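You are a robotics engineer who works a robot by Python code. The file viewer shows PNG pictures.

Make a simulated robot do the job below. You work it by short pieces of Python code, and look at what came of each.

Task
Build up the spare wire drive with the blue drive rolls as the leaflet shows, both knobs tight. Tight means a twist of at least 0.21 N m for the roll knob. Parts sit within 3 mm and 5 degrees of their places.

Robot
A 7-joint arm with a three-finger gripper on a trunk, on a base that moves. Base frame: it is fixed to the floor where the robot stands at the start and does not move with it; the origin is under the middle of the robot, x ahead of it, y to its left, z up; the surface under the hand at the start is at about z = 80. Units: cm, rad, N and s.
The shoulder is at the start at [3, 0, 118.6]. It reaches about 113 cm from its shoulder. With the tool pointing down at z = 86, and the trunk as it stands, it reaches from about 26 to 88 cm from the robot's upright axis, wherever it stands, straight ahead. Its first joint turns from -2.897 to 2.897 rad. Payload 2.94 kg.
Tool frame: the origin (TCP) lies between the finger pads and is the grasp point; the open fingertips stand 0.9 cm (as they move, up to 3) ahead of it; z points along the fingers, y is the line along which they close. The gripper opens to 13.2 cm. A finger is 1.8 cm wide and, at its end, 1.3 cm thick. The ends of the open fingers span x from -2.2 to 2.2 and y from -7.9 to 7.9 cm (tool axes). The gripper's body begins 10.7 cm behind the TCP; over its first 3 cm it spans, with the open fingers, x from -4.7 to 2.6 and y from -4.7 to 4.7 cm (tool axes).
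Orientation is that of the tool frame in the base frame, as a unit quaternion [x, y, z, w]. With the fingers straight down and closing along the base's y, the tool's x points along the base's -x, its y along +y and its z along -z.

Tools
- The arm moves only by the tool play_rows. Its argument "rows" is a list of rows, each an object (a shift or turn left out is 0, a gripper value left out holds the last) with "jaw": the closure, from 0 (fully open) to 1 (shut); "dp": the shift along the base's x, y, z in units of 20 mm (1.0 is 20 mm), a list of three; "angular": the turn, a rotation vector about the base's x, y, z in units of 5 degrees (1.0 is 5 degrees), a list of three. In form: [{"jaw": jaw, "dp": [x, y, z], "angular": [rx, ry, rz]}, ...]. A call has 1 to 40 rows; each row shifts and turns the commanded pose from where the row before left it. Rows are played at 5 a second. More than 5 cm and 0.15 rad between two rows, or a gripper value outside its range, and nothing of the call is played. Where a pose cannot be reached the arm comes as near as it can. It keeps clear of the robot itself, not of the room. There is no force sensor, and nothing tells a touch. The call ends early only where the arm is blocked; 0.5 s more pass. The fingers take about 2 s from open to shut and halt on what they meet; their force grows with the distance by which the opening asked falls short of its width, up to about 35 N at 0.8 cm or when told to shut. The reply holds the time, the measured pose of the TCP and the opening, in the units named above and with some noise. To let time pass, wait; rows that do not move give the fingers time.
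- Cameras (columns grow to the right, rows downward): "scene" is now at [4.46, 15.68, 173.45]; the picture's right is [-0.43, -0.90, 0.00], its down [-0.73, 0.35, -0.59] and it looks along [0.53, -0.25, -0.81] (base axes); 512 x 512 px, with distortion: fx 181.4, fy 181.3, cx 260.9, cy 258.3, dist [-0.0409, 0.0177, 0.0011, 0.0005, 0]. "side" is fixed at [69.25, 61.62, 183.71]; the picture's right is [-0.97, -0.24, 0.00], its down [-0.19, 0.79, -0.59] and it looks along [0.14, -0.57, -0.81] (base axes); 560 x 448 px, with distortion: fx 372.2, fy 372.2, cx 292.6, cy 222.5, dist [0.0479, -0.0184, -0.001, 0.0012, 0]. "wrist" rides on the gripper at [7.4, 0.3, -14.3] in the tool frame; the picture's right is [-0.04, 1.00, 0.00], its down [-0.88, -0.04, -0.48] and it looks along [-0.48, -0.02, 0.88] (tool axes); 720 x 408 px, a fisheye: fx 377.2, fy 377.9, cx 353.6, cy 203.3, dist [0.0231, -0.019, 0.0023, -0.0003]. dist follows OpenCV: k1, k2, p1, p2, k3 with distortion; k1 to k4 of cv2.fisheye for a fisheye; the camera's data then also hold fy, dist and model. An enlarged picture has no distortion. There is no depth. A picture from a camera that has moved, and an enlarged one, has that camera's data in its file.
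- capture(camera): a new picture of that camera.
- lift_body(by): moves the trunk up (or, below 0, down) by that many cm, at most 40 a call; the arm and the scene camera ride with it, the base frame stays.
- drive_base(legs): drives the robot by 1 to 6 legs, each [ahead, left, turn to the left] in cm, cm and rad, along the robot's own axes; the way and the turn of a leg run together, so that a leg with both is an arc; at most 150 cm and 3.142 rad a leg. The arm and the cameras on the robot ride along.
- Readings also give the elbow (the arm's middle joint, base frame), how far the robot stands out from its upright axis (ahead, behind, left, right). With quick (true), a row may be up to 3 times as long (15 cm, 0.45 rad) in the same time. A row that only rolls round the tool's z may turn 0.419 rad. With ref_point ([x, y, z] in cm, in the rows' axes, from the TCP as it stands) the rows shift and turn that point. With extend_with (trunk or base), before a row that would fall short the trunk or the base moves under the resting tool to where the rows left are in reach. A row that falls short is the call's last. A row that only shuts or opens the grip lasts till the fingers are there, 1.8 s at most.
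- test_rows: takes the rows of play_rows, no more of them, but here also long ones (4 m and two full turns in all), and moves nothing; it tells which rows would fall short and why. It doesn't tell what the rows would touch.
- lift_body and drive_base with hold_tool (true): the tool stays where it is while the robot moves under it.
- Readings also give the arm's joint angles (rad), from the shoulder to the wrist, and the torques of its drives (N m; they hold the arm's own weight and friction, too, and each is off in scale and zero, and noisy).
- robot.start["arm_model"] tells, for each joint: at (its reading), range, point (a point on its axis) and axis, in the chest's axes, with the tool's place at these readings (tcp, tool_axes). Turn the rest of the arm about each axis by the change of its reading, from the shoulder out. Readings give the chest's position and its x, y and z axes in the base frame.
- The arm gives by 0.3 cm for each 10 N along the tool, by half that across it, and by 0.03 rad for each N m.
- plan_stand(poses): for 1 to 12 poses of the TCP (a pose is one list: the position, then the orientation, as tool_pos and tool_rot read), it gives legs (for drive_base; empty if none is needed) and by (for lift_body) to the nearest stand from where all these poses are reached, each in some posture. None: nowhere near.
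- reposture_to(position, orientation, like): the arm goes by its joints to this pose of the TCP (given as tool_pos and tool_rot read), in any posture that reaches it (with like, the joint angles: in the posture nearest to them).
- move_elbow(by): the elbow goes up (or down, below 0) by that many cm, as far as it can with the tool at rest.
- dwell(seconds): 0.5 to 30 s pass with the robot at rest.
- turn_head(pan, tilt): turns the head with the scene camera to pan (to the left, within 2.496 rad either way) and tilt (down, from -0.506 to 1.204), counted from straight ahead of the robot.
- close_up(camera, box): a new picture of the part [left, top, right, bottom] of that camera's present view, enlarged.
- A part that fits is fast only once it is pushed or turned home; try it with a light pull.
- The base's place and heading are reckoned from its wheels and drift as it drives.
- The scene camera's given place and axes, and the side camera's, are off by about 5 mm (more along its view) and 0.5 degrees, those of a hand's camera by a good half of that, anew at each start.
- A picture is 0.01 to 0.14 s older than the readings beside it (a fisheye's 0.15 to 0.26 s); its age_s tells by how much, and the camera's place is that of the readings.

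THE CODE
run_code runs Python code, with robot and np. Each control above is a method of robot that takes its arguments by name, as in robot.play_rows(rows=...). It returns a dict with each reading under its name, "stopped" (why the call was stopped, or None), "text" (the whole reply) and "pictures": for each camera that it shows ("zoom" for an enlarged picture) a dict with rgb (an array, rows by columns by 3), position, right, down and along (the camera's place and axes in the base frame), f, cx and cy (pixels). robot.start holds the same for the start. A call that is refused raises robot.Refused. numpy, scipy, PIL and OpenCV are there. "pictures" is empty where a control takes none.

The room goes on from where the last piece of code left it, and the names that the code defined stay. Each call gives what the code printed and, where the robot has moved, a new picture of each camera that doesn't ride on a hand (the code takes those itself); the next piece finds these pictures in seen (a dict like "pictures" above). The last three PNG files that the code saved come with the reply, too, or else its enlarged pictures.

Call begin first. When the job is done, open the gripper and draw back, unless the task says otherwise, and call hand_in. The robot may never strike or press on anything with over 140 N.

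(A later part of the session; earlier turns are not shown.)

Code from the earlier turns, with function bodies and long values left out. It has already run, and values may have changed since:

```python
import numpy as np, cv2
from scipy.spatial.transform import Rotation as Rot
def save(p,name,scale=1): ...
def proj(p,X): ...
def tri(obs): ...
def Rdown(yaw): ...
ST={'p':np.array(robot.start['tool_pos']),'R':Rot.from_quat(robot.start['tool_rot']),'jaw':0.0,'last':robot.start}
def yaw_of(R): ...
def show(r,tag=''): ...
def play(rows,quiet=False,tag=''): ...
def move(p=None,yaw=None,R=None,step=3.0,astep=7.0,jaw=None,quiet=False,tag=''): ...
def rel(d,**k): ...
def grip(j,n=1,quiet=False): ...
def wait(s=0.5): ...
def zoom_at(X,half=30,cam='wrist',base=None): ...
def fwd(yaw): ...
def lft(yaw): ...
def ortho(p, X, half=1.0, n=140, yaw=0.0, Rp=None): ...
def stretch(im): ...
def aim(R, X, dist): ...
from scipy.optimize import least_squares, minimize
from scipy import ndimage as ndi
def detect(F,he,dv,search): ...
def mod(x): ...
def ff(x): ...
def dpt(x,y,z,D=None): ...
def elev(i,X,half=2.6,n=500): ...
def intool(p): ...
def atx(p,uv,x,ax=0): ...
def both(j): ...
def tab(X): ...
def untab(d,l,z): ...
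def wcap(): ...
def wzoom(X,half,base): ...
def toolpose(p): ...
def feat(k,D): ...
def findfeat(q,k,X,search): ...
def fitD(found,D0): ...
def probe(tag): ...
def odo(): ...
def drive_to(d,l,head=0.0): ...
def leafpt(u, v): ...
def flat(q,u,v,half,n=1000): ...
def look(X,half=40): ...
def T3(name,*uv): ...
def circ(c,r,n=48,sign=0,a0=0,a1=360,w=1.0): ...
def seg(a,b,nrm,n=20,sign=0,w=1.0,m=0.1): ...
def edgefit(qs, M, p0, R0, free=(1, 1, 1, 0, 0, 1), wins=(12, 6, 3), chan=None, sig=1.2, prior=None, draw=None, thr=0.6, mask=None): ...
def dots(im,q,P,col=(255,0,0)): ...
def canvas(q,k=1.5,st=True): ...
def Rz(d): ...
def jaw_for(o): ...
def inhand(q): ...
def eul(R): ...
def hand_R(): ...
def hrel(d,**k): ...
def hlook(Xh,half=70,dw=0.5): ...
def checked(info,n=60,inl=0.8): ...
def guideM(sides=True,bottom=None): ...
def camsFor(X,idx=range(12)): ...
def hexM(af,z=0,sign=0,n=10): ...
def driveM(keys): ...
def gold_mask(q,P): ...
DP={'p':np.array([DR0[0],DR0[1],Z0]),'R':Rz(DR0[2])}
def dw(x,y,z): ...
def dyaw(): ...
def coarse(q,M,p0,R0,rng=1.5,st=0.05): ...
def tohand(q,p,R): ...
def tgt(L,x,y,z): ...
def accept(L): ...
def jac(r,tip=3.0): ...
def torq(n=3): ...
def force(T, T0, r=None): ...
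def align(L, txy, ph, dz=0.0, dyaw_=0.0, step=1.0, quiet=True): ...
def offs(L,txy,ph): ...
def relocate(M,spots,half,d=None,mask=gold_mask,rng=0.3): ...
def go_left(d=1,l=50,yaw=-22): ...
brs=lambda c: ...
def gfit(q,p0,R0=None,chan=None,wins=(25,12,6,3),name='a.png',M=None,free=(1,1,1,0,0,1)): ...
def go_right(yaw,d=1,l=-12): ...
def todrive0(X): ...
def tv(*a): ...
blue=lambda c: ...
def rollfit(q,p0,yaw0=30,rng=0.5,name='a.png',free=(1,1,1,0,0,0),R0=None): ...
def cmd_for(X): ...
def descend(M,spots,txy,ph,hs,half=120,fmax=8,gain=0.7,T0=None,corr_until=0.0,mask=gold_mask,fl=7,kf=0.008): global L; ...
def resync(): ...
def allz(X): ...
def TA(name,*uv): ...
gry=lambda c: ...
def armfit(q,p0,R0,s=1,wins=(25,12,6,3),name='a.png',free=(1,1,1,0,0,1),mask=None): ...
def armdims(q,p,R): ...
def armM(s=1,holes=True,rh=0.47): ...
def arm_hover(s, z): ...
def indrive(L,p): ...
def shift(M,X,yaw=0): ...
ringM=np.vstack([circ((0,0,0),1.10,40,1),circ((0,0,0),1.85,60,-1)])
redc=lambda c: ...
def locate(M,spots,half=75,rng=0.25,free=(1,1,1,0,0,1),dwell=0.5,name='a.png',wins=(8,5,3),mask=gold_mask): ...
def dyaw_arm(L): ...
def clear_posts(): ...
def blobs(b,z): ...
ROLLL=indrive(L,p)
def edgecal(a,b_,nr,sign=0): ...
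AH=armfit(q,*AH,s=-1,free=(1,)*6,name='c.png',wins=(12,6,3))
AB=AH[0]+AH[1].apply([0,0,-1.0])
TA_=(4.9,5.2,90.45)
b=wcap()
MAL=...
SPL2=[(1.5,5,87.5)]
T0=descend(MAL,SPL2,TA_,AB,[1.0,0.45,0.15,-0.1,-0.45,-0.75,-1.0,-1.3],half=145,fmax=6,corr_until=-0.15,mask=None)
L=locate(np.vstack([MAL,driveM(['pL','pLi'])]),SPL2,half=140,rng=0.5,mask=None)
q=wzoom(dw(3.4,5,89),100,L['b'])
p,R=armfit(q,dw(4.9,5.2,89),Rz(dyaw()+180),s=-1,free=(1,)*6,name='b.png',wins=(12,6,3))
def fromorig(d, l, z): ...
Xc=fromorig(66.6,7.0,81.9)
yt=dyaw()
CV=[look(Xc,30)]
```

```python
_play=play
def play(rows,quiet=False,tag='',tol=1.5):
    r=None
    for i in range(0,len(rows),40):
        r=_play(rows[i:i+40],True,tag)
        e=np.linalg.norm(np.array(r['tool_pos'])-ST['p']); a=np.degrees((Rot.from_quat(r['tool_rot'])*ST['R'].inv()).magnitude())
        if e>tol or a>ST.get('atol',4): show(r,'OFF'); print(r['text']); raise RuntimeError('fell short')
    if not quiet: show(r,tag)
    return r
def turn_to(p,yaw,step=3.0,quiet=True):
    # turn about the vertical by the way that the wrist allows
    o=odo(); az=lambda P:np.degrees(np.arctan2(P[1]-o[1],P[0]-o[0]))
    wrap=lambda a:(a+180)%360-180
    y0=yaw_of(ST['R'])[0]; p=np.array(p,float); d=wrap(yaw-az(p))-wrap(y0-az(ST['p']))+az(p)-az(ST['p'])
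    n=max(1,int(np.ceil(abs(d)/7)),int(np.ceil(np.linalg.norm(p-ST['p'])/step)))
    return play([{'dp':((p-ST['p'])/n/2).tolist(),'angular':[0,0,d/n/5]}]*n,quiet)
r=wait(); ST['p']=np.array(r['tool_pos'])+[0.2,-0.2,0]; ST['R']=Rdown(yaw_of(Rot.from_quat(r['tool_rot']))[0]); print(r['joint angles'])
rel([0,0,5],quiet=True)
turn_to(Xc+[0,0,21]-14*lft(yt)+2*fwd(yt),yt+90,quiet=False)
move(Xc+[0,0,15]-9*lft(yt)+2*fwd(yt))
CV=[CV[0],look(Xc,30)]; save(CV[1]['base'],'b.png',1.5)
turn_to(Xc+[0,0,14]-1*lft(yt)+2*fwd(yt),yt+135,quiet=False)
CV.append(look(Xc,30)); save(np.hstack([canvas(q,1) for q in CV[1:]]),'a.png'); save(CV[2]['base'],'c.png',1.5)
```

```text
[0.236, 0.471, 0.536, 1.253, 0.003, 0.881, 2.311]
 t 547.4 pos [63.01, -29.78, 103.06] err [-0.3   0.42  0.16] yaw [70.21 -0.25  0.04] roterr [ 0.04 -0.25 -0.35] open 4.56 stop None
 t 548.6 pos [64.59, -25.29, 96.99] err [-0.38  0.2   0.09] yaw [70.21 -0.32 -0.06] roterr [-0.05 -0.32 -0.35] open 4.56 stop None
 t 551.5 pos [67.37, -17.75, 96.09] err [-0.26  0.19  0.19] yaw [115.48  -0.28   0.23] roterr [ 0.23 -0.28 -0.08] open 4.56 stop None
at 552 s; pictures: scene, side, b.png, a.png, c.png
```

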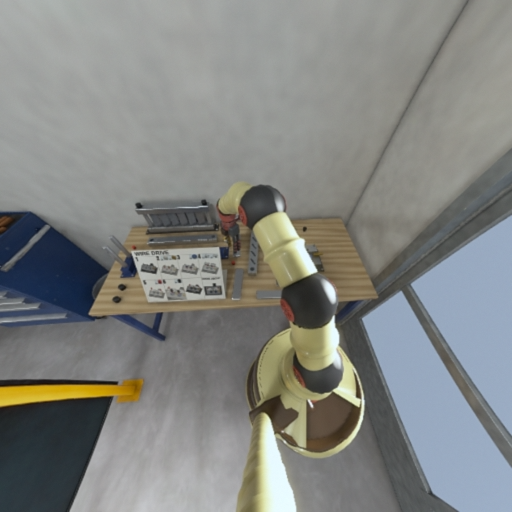

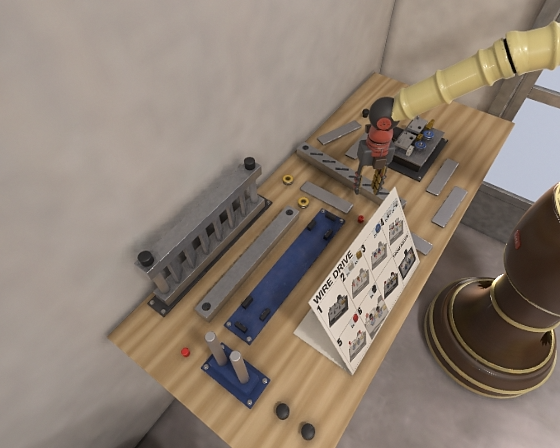

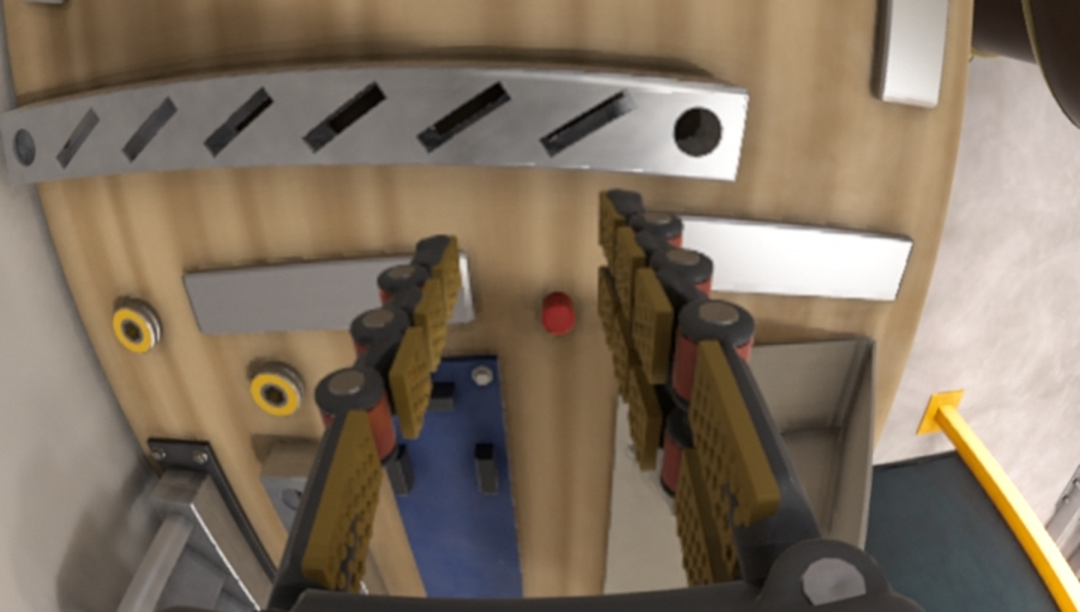

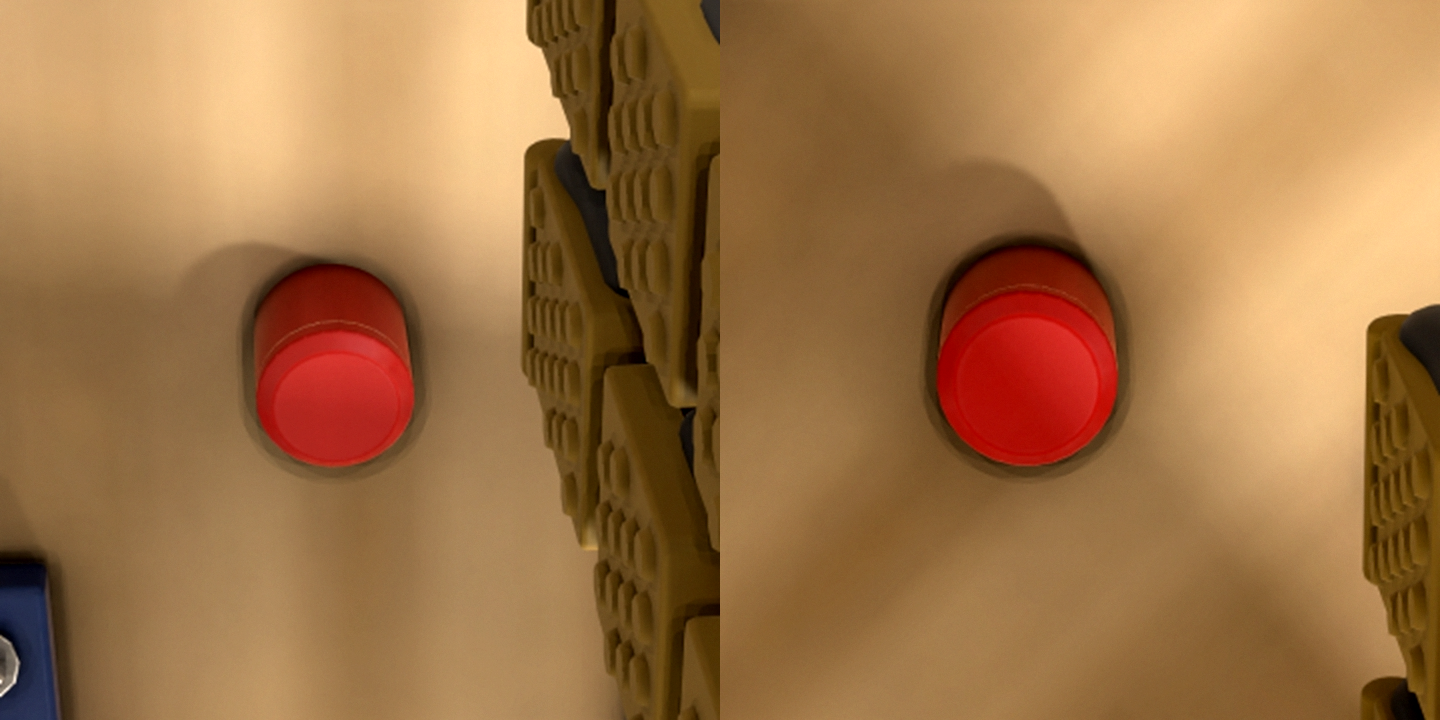

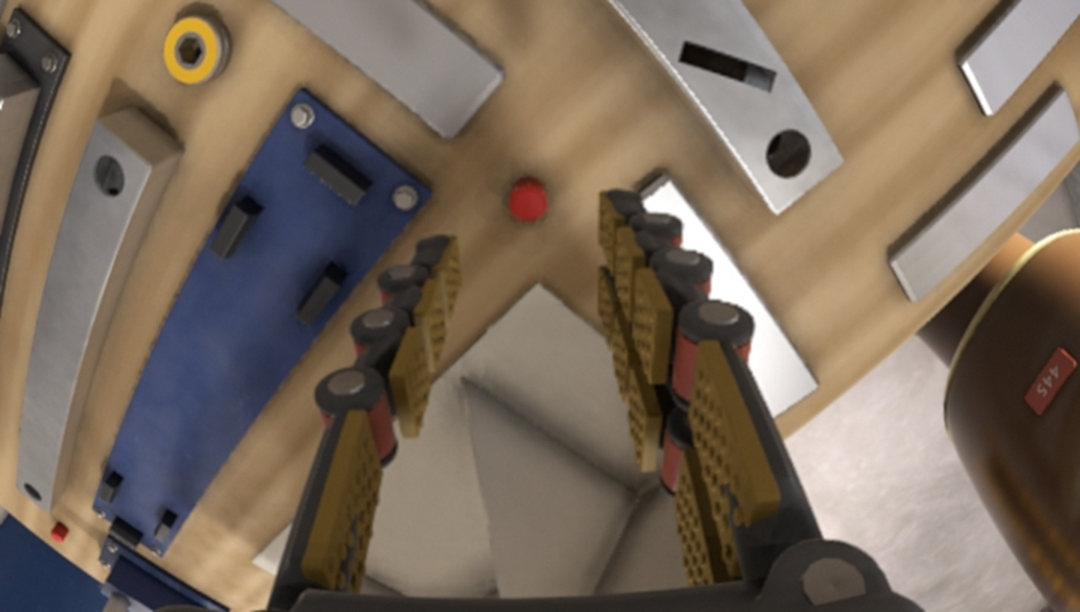

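```python
X,res=tri([(CV[0],(319,343)),(CV[1],(335.5,405)),(CV[2],(307.5,386))]); print(X,res,Xc)
def redness(c): return (c[...,0]-c[...,1])/(c[...,0]+c[...,1]+12)
def hullpts(q,score,thr,near=None):
    s=ndi.gaussian_filter(score(q['rgb'].astype(float)),1.0); m=s>thr; lab,n=ndi.label(m)
    if near is not None:
        u=np.round(proj(q,near)).astype(int); i=lab[u[1],u[0]]
    else: i=0
    if i==0: i=1+np.argmax(np.bincount(lab.ravel())[1:])
    big=cv2.resize(np.where(ndi.binary_dilation(lab==i,iterations=3),s,thr-1).astype(np.float32),None,fx=3,fy=3,interpolation=cv2.INTER_LINEAR)>thr
    cs,_=cv2.findContours(big.astype(np.uint8),cv2.RETR_EXTERNAL,cv2.CHAIN_APPROX_NONE); c=max(cs,key=len)[:,0].astype(float)
    return (c+0.5)/3-0.5
TH=np.linspace(0,2*np.pi,72,endpoint=False)
def revpts(prof): return np.vstack([np.c_[r*np.cos(TH),r*np.sin(TH),np.full(72,z)] for r,z in prof])
def silres(q,pts,prof,p,R=None,angs=None):
    a=np.radians(np.arange(0,360,6) if angs is None else angs); N=np.c_[np.cos(a),np.sin(a)]
    P=revpts(prof); P=P if R is None else R.apply(P)
    return (proj(q,P+p)@N.T).max(0)-(pts@N.T).max(0)
HP=[hullpts(q,redness,0.36,X) for q in CV]
def f(x):
    prof=[(x[0],-x[1]),(x[0],-x[2]),(x[3],0)]
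    return np.concatenate([silres(q,h_,prof,np.r_[x[4:6],x[6]]+x[7+3*i:10+3*i]) for i,(q,h_) in enumerate(zip(CV,HP))]+[x[7:]/0.06*3,[(x[3]-0.78*x[0])*300,(x[2]-0.25)*100]])
s=least_squares(f,np.r_[0.9,1.9,0.25,0.72,X,np.zeros(9)]); print(s.x,np.abs(s.fun).mean())
q=CV[1]; d=q['position']-X; d[2]=0; d/=np.linalg.norm(d)
im=stretch(ortho(CV[0],X+[0,0,-0.9],1.8,720,Rp=(np.cross((X-CV[0]['position'])*[1,1,0]/np.linalg.norm((X-CV[0]['position'])[:2]),[0,0,1.]),np.array([0,0,-1.])))).copy()
for k in range(-9,10): v=360+k*40; cv2.line(im,(0,v),(720,v),(0,255,0),1); cv2.putText(im,f'{-0.9-k*0.2:.1f}',(2,v-2),0,0.4,(0,0,255),1)
save(im,'a.png')
```

```text
[ 66.599 -15.959  82.19 ] [0.107 0.058 0.051] [ 66.079 -16.333  81.895]
[  0.944   2.193   0.275   0.74   66.544 -15.479  81.509   0.107   0.018   0.217   0.108  -0.122   0.171  -0.215   0.104  -0.388] 4.821629820708065
at 552 s; pictures: a.png
```

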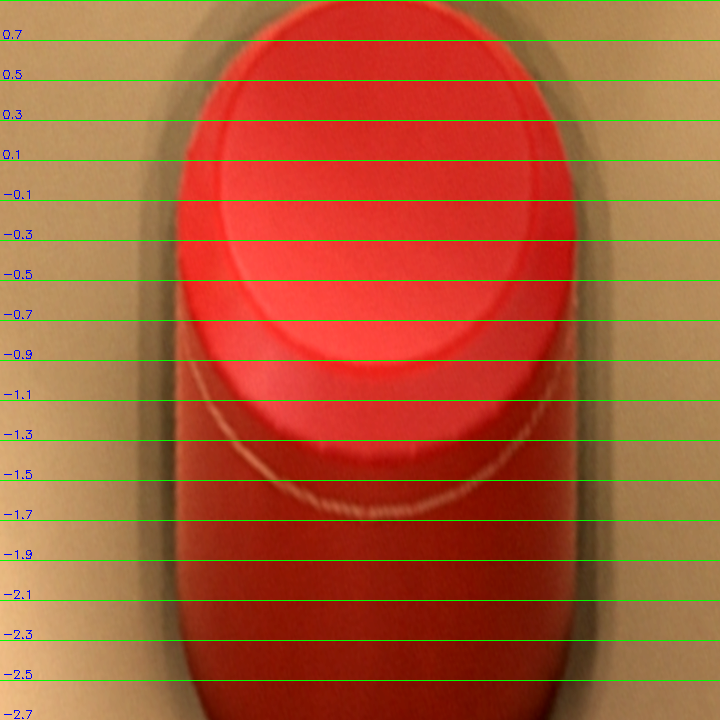

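```python
for q in CV: 
    rr=redness(q['rgb'].astype(float)); u=np.round(proj(q,X)).astype(int); print(np.round(rr[u[1]-170:u[1]+100:10,u[0]],2))
HP=[hullpts(q,redness,0.25,X) for q in CV]
def f(x):
    prof=[(x[0],-x[1]),(x[0],-0.2),(x[0]-0.2,0)]
    return np.concatenate([silres(q,h_,prof,x[2:5]+x[5+3*i:8+3*i]) for i,(q,h_) in enumerate(zip(CV,HP))]+[x[5:]/0.06*3])
s=least_squares(f,np.r_[1.0,2.1,X,np.zeros(9)]); print(s.x,np.abs(s.fun).mean())
ims=[]
for i,(q,h_) in enumerate(zip(CV,HP)):
    im=canvas(q,1); x=s.x; dots(im,q,revpts([(x[0],-x[1]),(x[0],-0.2),(x[0]-.2,0)])+x[2:5]+x[5+3*i:8+3*i],(0,255,255)); ims.append(im[180:540,180:540])
save(np.hstack(ims),'a.png',1.3)
```

```text
[0.1  0.11 0.11 0.1  0.1  0.1  0.11 0.28 0.52 0.51 0.5  0.49 0.49 0.5  0.5  0.48 0.51 0.52 0.51 0.51 0.49 0.51 0.49 0.39 0.1  0.1  0.1 ]
[0.11 0.11 0.1  0.51 0.49 0.47 0.48 0.49 0.48 0.52 0.52 0.5  0.48 0.49 0.49 0.49 0.5  0.5  0.5  0.5  0.5  0.51 0.5  0.17 0.12 0.11 0.11]
[0.12 0.12 0.11 0.25 0.36 0.38 0.38 0.32 0.53 0.53 0.61 0.49 0.5  0.51 0.51 0.53 0.54 0.54 0.53 0.54 0.54 0.55 0.56 0.53 0.57 0.28 0.11]
[  0.997   2.024  66.596 -15.948  82.194   0.083   0.015  -0.004  -0.043  -0.007   0.006  -0.039  -0.009  -0.002] 0.4436269090265328
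at 552 s; pictures: a.png
```

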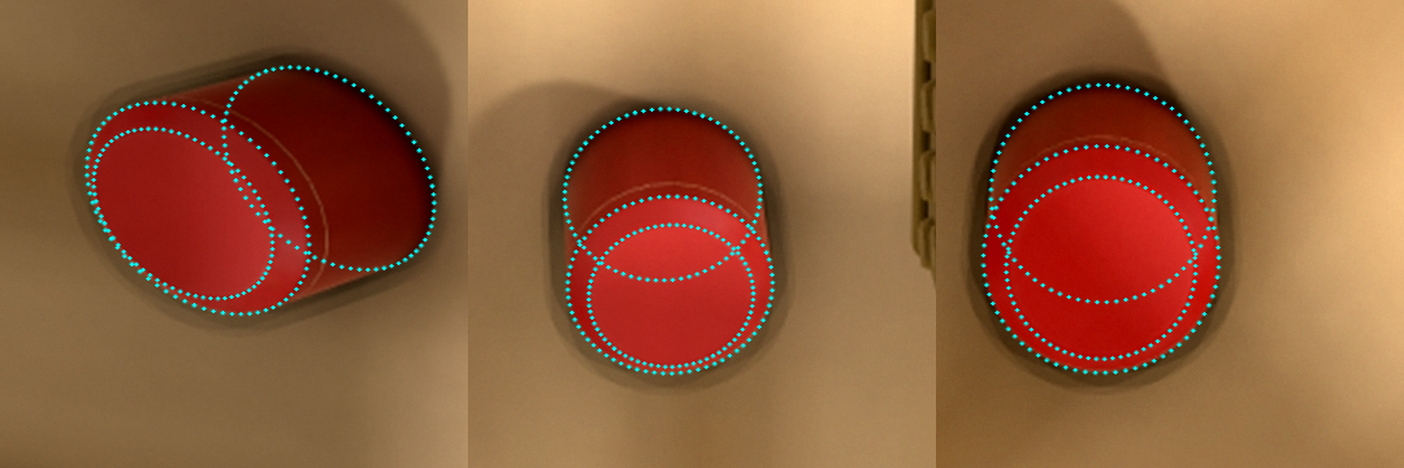

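```python
CAPP=[(1.0,-2.02),(1.0,-0.2),(0.8,0)]
def silfit(q,prof,p0,score,thr,zfix=None,angs=None,name='a.png',near=None):
    h_=hullpts(q,score,thr,np.array(p0)-[0,0,0.3] if near is None else near)
    if zfix is None: s=least_squares(lambda x:silres(q,h_,prof,x,angs=angs),p0,loss='soft_l1'); p=s.x
    else: s=least_squares(lambda x:silres(q,h_,prof,np.r_[x,zfix],angs=angs),p0[:2],loss='soft_l1'); p=np.r_[s.x,zfix]
    im=canvas(q); dots(im,q,revpts(prof)+p,(0,255,255)); save(im,name); e=np.abs(s.fun).mean(); print('sil',p,round(e,2)); assert e<2.5; return p
def capfit(q,p0,**k): return silfit(q,CAPP,np.array(p0,float),redness,0.27,**k)
def tcpz(q): return toolpose(q['world'])[0][2]
grip(jaw_for(3.2),quiet=True)
move([66.6+0.3,-15.95-0.15,92],quiet=True)
q=hlook([0,0,-9.8],45); p=capfit(q,[0,0,-9.8]); print(tcpz(q)+p[2])
hrel([p[0],p[1],p[2]+4.2],step=1.2,quiet=True)
q=hlook([0,0,-4.6],45); p=capfit(q,[0,0,-4.2]); print(tcpz(q)+p[2])
hrel([p[0],p[1],p[2]+1.7],step=0.8,quiet=True); T0=torq(2)
q=hlook([0,0,-2.2],50,dw=0); p=capfit(q,[0,0,-1.7]); print(tcpz(q)+p[2])
hrel([p[0],p[1],p[2]+1.25],step=0.3,quiet=True); print(force(torq(2),T0))
q=hlook([0,0,-1.8],50,dw=0); p=capfit(q,[0,0,-1.25]); print(tcpz(q)+p[2]); save(q['base'],'b.png',1.5)
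```

```text
sil [  0.106  -0.071 -10.   ] 0.81
82.13431638789885
sil [-0.179  0.015 -4.242] 0.76
82.09476213166373
sil [ 0.068 -0.069 -1.606] 0.91
82.07311425681515
[ 0.1 -0.1 -0.2]
sil [-0.09   0.02  -1.289] 0.88
82.00043642937801
at 560 s; pictures: scene, side, a.png, b.png
```

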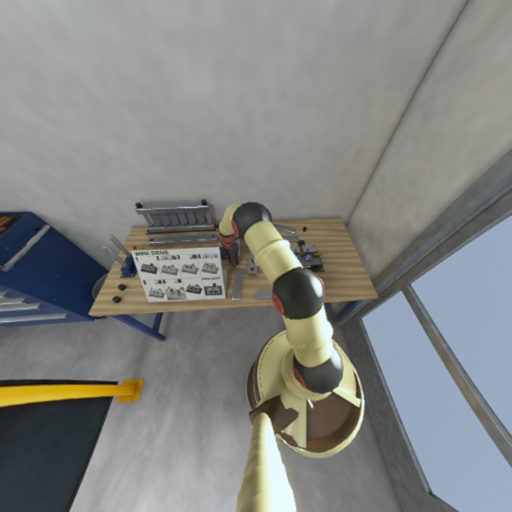

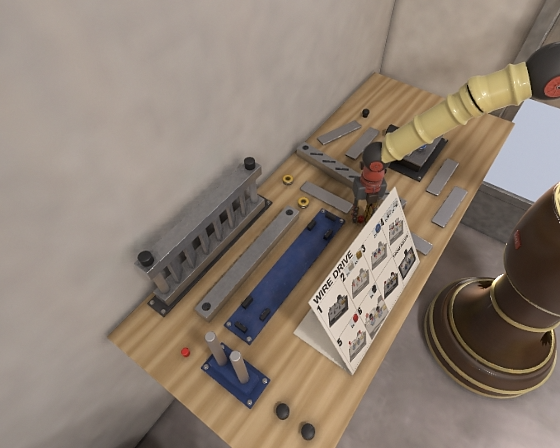

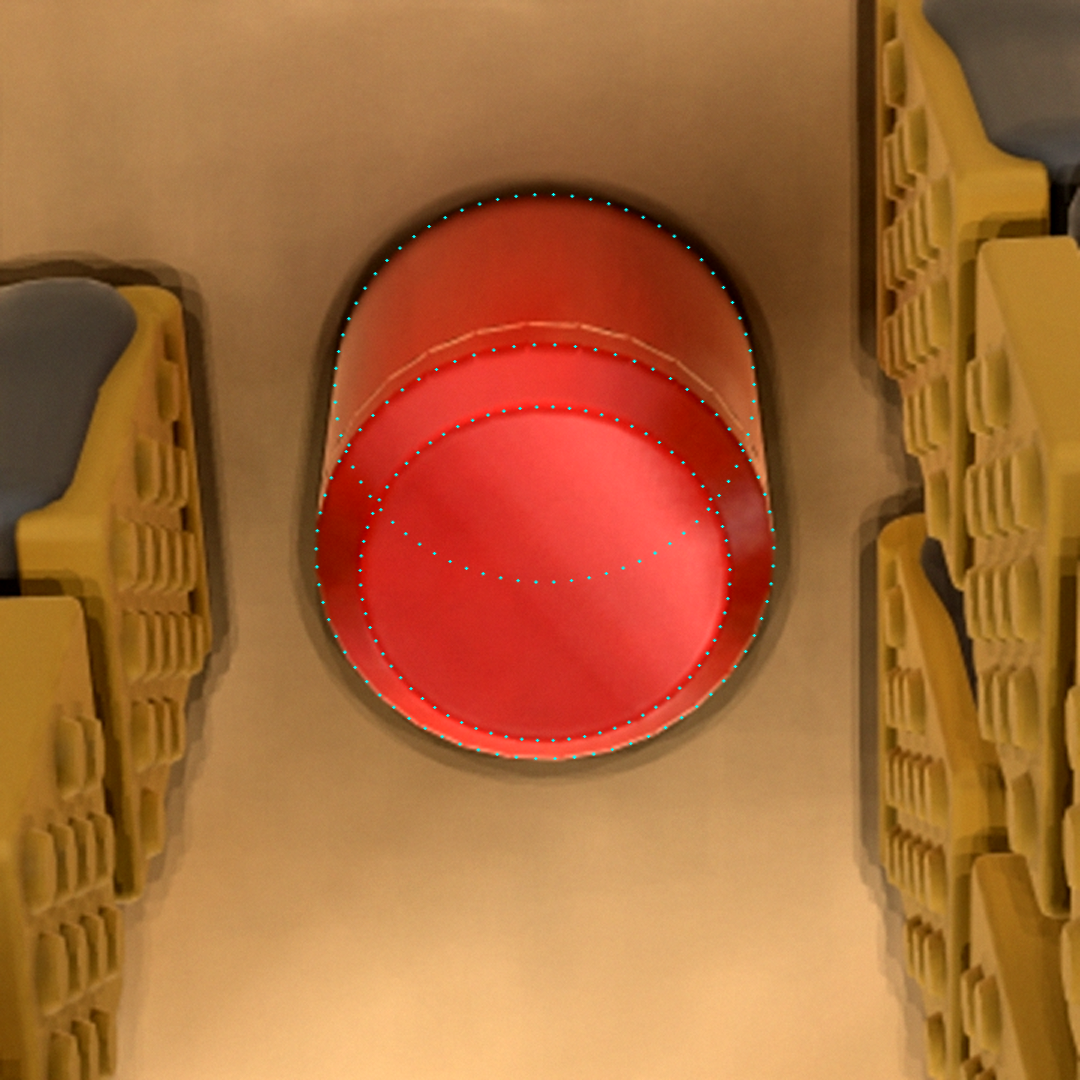

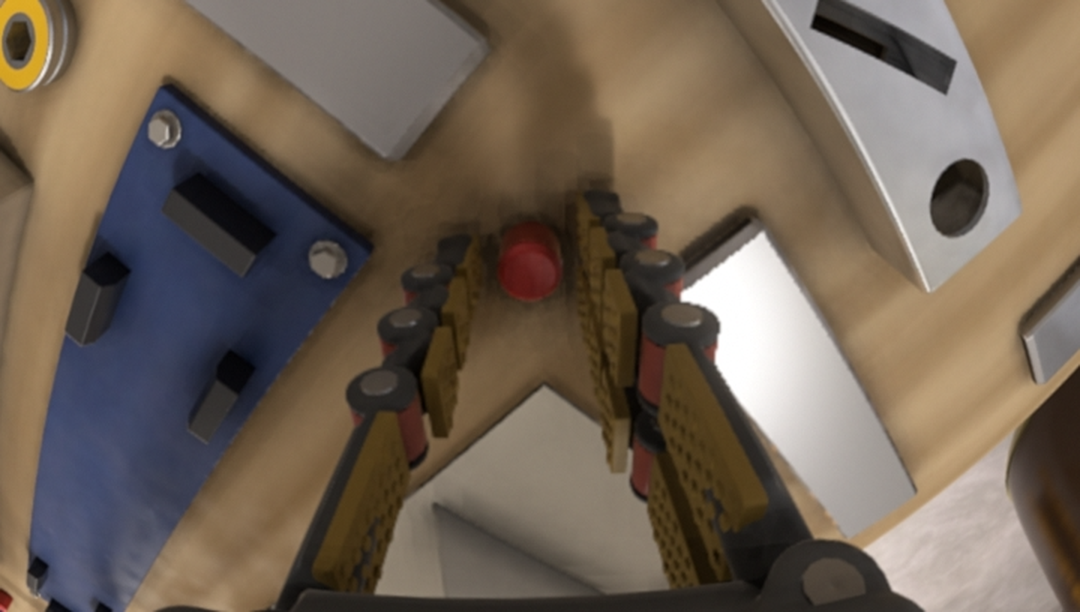

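```python
zc=p[2]
grip(jaw_for(1.1))
hrel([0,0,3],step=1)
q=hlook([0,0,-1.8],50); pc=capfit(q,p); pc2=capfit(q,p,zfix=zc,name='b.png')
rel([0,0,14],quiet=True)
TC=(4.9,8.2,90.45)
turn_to(dw(4.9,8.2,104),yt+90,quiet=False)
move(dw(4.9,8.2,97.5))
wait(); b=wcap(); save(b,'c.png',1.5)
```

```text
grip t 561.0 pos [66.59, -15.76, 83.39] err [-0.43  0.29  0.09] yaw [115.42  -0.1   -0.06] roterr [-0.06 -0.1  -0.14] open 1.96 stop None
 t 562.1 pos [66.52, -15.71, 86.36] err [-0.5   0.34  0.06] yaw [115.42  -0.1   -0.06] roterr [-0.06 -0.1  -0.14] open 1.96 stop None
sil [-0.382  0.058 -0.547] 7.49
Traceback (most recent call last):
  File "code80", line 5, in <module>
    q=hlook([0,0,-1.8],50); pc=capfit(q,p); pc2=capfit(q,p,zfix=zc,name='b.png')
                               ~~~~~~^^^^^
  File "code79", line 8, in capfit
    def capfit(q,p0,**k): return silfit(q,CAPP,np.array(p0,float),redness,0.27,**k)
                                 ~~~~~~^^^^^^^^^^^^^^^^^^^^^^^^^^^^^^^^^^^^^^^^^^^^
  File "code79", line 7, in silfit
    im=canvas(q); dots(im,q,revpts(prof)+p,(0,255,255)); save(im,name); e=np.abs(s.fun).mean(); print('sil',p,round(e,2)); assert e<2.5; return p
                                                                                                                                  ^^^^^
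AssertionError
at 563 s; pictures: scene, side, a.png
```

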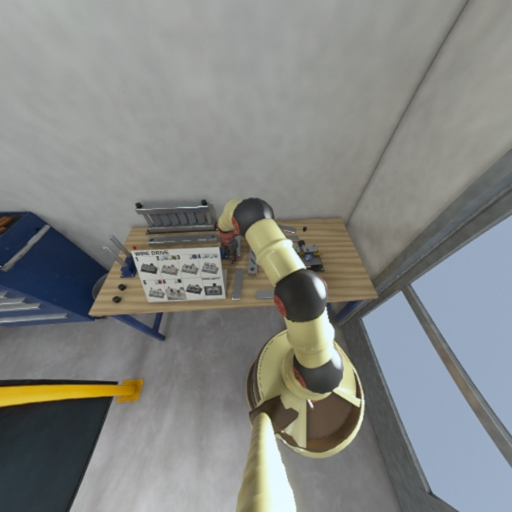

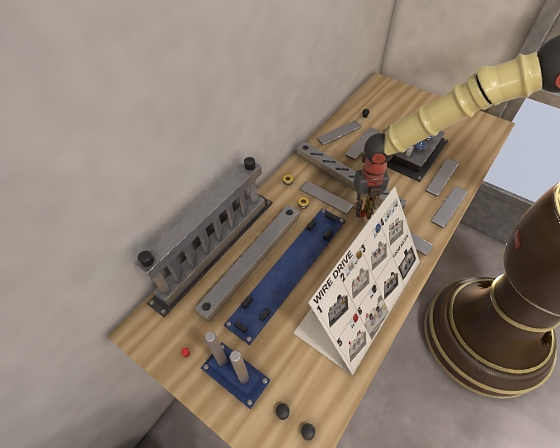

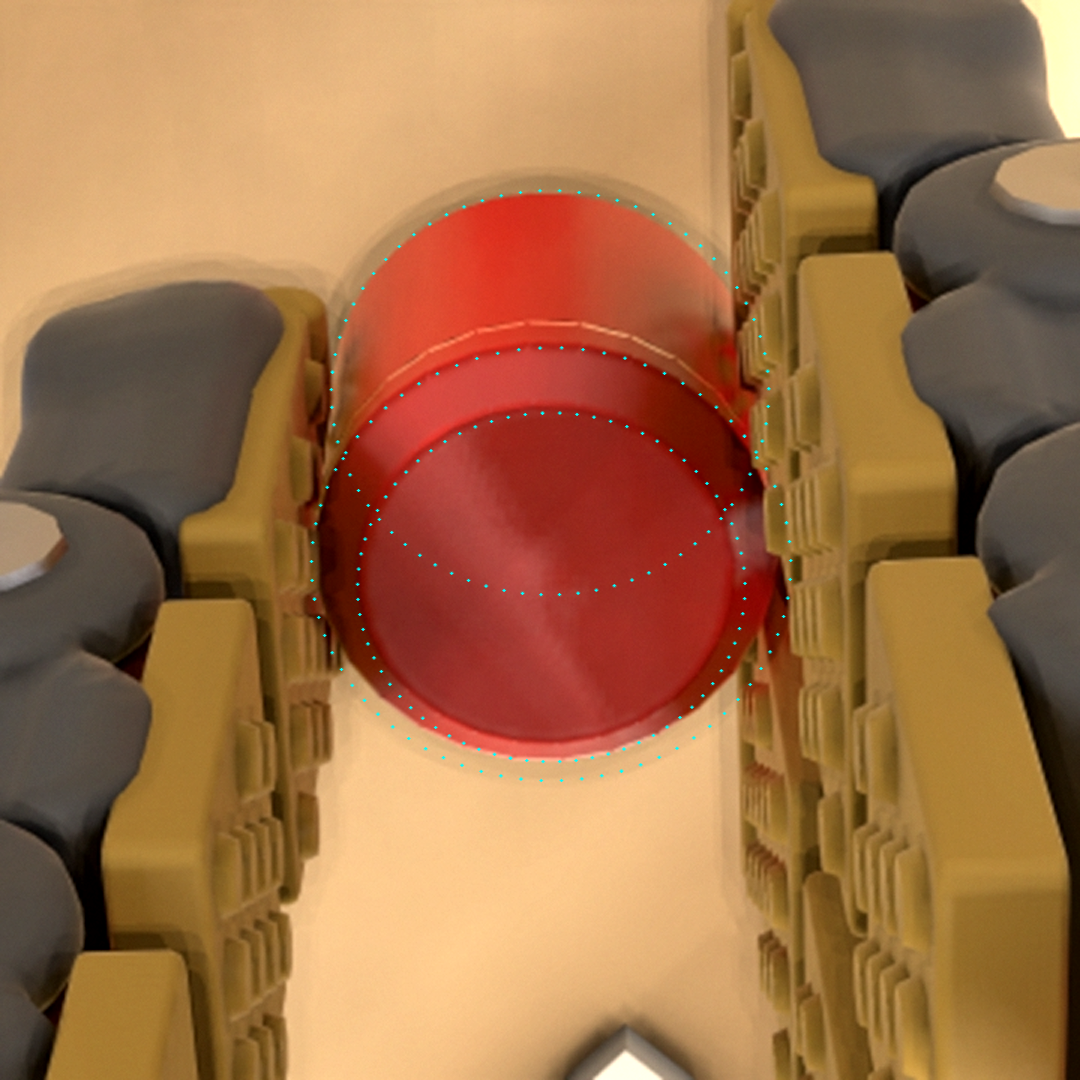

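```python
rch=lambda c:redness(c)*200
CAPM=np.vstack([circ((0,0,-2.02),1.0,30,1,a0=125,a1=235),circ((0,0,-0.2),1.0,30,1,a0=-55,a1=55)])
def caphand(q,p0,name='a.png',free=(1,1,0,0,0,0),R0=None):
    im=canvas(q); p,R,info=edgefit(q,CAPM,p0,Rz(0) if R0 is None else R0,free=free,wins=(14,8,4),chan=rch,draw=im,thr=2); dots(im,q,R.apply(revpts(CAPP[1:]))[::3]+p,(0,255,255)); save(im,name); print('cap',p,eul(R),info); return p
pc=caphand(q,p,name='b.png')
CB=pc+[0,0,-2.02]
rel([0,0,14],quiet=True)
TC=(4.9,8.2,90.45)
turn_to(dw(4.9,8.2,104),yt+90,quiet=False)
move(dw(4.9,8.2,97.5))
def armedges(s):
    M=armM(s,holes=False); M[:,9]=1; return M
ARML=np.array([4.864,5.191,88.95]); ARMR=np.array([4.876,-5.203,88.95])
MC=np.vstack([driveM(['pLi','shL','pL']),shift(ringM,ROLLL),shift(circ((0,0,0),0.64,40,-1),(2.0,3.6,89.05))])
L=locate(MC,[(1.5,4.5,88.5)],half=110,rng=0.8,mask=None); print(L['p'],eul(L['R']),L['info'],offs(L,TC,CB)); save(L['b'],'c.png',1.5)
```

```text
cap [-0.094  0.024 -1.289] [ 0.  0. -0.] {'n': 60, 'med': 0.28, 'inl': 1.0}
 t 567.7 pos [59.02, -48.83, 104.11] err [-0.34  0.25  0.11] yaw [70.37 -0.55 -0.18] roterr [-0.18 -0.55 -0.19] open 1.96 stop None
 t 568.7 pos [58.94, -48.73, 97.59] err [-0.42  0.35  0.09] yaw [70.37 -0.25  0.04] roterr [ 0.04 -0.25 -0.19] open 1.96 stop None
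[ 52.007 -55.083  85.541] [-19.35   0.    -0.  ] {'n': 185, 'med': 0.36, 'inl': 0.89} (array([ 0.159, -0.627]), 3.989)
at 569 s; pictures: scene, side, b.png, a.png, c.png
```

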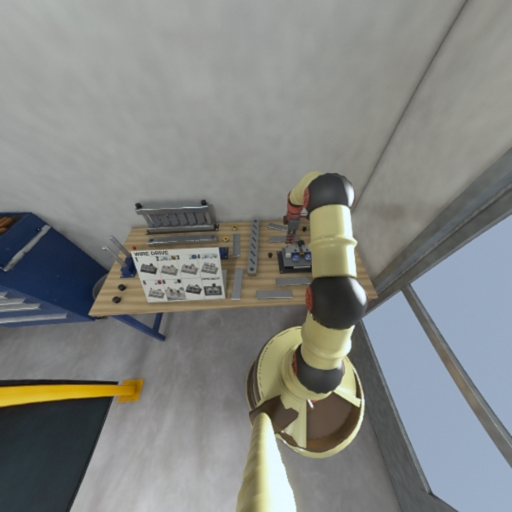

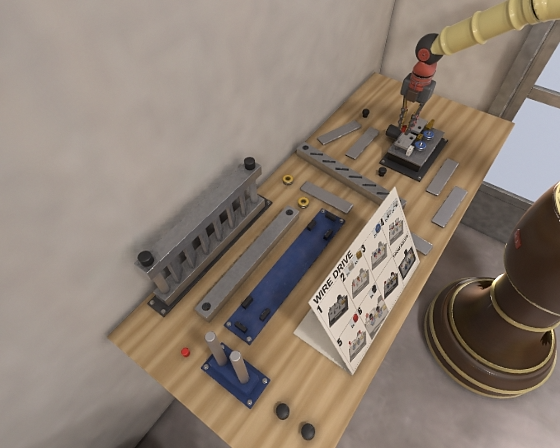

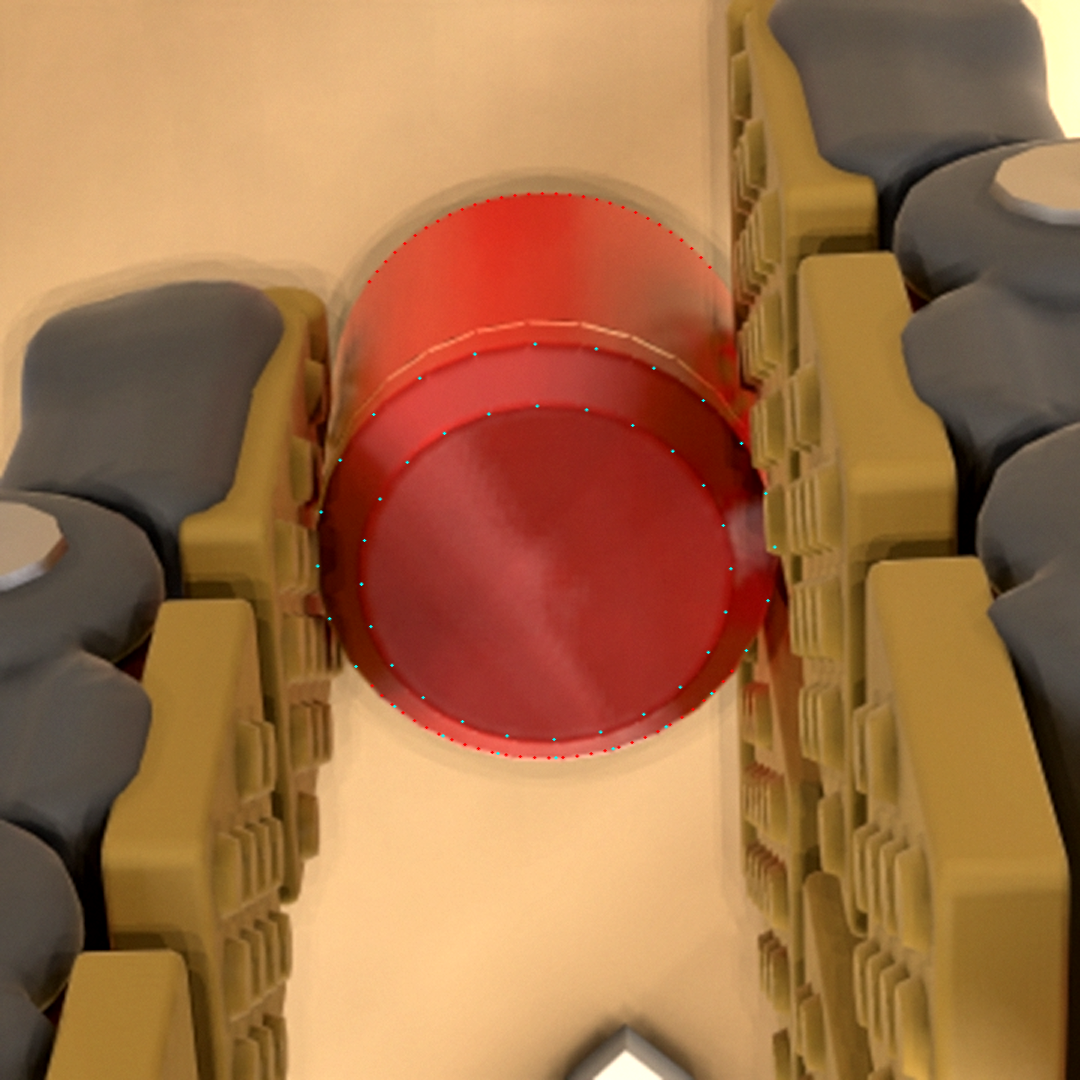

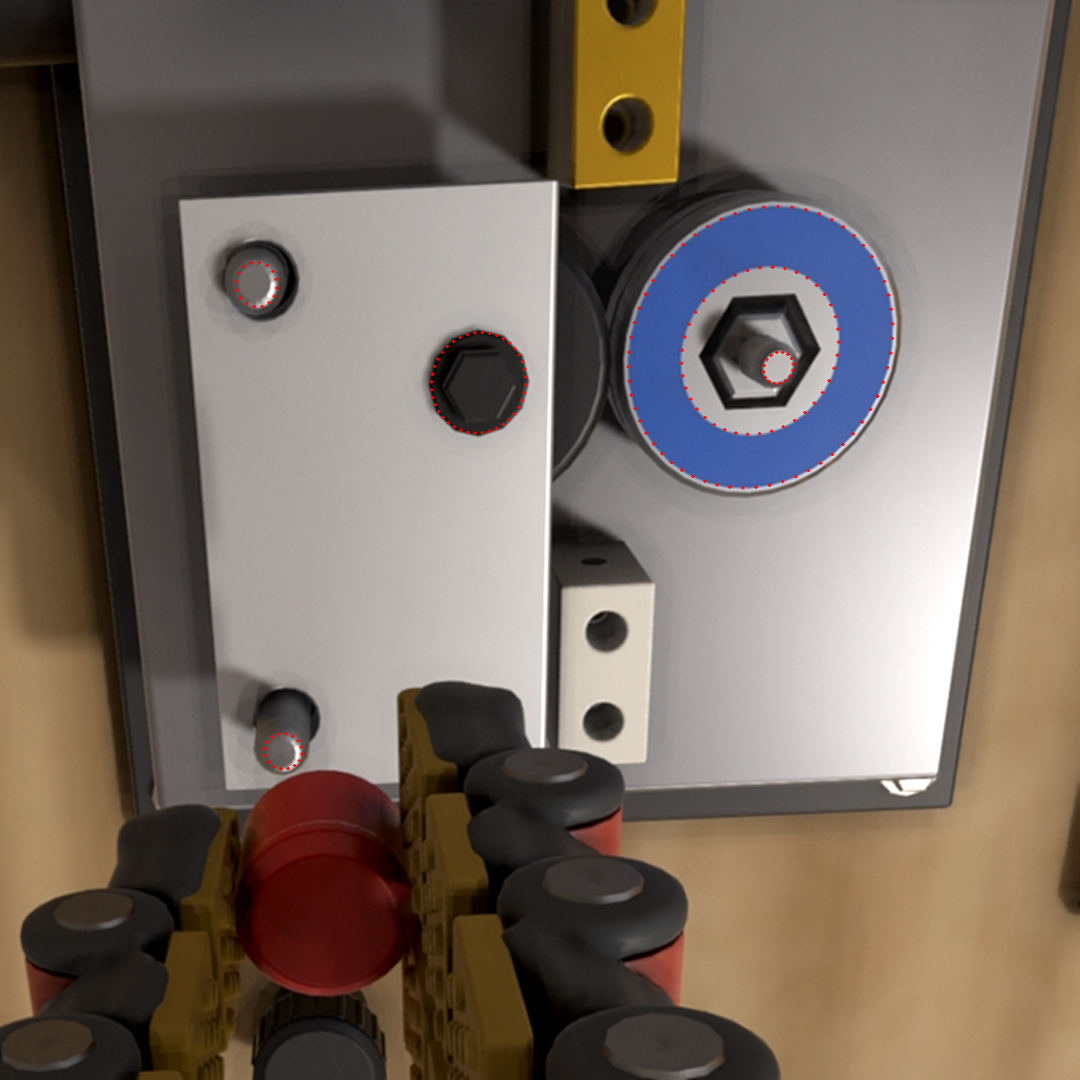

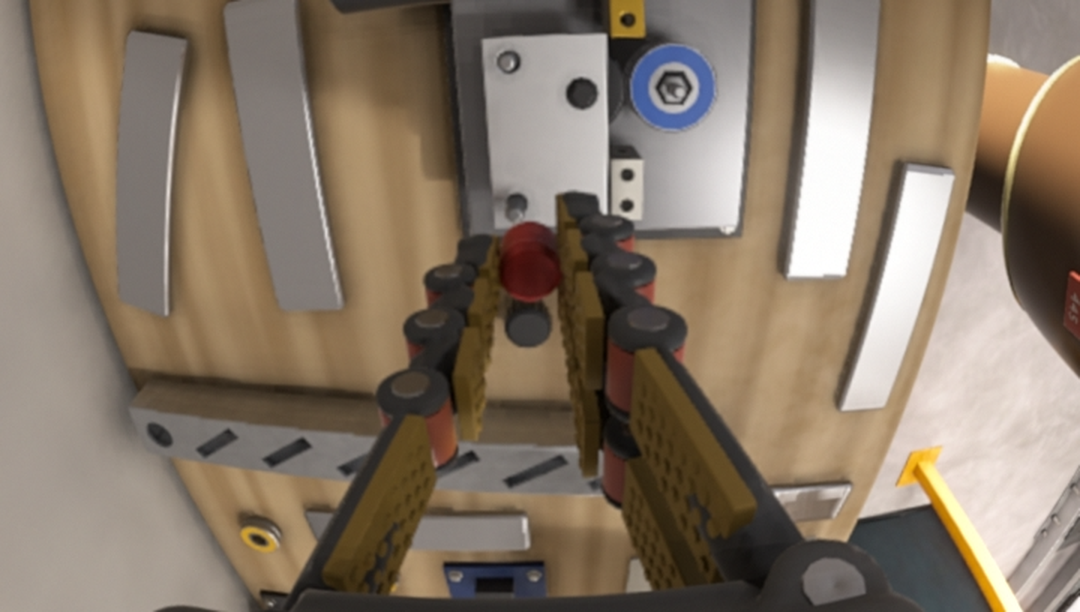

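```python
import inspect
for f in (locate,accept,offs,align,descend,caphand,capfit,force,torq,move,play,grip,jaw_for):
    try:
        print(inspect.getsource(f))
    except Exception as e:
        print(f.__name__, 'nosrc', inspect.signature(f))
print(ST)
q=wcap(); save(q['rgb'],'a.png') if 'rgb' in q else None
```

```text
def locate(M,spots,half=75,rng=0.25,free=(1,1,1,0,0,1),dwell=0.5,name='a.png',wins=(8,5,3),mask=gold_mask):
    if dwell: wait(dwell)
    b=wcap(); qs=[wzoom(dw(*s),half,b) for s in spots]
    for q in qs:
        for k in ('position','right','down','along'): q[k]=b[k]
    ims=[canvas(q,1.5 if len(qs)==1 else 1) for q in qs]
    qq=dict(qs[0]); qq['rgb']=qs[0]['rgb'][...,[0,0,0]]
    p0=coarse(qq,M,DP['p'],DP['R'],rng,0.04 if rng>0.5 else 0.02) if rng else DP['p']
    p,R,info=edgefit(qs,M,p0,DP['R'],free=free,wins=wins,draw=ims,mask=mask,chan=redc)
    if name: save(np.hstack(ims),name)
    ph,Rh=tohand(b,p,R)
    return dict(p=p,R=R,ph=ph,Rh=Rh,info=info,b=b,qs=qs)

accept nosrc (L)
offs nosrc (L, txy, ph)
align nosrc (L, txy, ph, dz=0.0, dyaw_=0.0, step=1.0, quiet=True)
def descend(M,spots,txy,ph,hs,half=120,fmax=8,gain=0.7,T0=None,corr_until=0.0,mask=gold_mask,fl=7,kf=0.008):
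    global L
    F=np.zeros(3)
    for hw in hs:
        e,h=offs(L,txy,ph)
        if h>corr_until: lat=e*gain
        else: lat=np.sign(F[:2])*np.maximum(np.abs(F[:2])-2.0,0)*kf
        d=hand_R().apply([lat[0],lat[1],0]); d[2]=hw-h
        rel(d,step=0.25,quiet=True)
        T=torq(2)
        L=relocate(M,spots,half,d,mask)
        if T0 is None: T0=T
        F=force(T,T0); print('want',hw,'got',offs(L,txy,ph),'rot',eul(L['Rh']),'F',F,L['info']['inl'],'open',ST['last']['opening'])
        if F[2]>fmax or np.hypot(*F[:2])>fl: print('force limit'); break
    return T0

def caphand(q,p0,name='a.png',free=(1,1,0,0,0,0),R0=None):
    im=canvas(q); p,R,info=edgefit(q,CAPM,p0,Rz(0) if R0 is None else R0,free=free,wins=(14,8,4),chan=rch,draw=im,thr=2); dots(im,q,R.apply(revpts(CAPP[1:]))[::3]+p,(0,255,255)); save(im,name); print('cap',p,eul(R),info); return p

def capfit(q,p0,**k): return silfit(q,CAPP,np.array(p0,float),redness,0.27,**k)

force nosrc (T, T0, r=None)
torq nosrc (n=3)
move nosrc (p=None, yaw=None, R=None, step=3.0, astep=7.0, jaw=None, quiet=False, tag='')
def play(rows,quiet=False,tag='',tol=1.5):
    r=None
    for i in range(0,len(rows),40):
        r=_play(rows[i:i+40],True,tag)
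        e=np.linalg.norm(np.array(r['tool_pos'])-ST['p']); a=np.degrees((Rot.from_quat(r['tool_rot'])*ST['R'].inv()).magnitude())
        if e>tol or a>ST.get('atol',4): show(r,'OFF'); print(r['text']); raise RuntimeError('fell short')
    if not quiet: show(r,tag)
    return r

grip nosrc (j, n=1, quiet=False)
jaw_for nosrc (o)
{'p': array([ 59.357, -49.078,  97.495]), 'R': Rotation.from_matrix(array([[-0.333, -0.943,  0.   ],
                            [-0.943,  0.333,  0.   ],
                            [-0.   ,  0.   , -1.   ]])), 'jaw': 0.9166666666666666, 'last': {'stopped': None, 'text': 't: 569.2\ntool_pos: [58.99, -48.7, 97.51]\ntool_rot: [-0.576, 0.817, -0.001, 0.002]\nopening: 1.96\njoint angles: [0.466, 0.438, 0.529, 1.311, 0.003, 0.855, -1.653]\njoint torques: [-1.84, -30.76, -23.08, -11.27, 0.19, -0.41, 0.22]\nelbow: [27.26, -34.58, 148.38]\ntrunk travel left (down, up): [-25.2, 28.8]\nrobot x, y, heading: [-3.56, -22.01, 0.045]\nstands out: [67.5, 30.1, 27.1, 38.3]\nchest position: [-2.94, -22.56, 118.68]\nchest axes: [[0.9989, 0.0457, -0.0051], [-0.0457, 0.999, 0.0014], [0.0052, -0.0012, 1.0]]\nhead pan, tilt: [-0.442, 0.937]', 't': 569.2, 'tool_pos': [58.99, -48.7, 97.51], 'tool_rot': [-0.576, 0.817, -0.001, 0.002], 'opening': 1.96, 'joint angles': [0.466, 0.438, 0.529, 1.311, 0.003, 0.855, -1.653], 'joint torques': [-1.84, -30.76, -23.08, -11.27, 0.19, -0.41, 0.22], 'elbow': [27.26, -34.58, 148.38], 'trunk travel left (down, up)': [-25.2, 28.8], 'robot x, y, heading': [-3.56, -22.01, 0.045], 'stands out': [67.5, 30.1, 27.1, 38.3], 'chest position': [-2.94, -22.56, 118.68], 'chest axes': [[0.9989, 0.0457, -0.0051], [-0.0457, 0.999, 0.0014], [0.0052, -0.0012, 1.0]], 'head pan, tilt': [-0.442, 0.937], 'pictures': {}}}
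at 569 s; pictures: a.png
```

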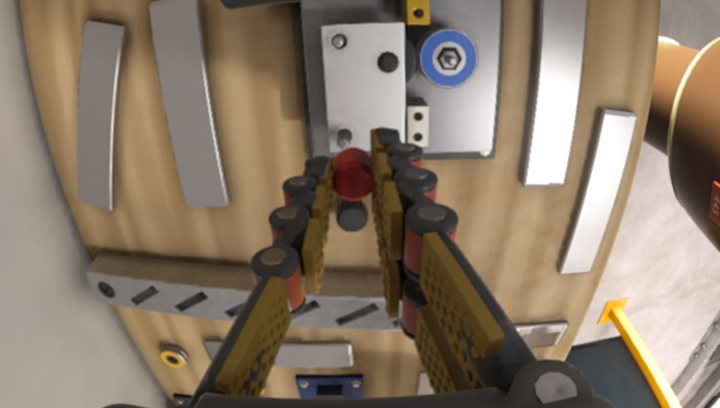

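```python
L=locate(MC,[(1.5,4.5,88.5)],half=110,rng=0.8,mask=None)
print(L['info'],offs(L,TC,CB),eul(L['Rh']),L['p'],DP['p'])
print(TC,CB,pc)
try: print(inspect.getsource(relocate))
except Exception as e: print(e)
print(type(MC), [type(m) for m in MC][:3] if isinstance(MC,(list,tuple)) else '')
```

```text
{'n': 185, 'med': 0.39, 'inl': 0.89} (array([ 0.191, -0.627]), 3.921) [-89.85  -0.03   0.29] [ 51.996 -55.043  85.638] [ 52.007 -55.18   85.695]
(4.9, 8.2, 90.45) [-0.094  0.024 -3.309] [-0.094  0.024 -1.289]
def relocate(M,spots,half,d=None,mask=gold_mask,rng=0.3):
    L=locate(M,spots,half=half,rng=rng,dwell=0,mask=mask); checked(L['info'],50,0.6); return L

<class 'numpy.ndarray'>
at 570 s; pictures: scene, side, a.png
```

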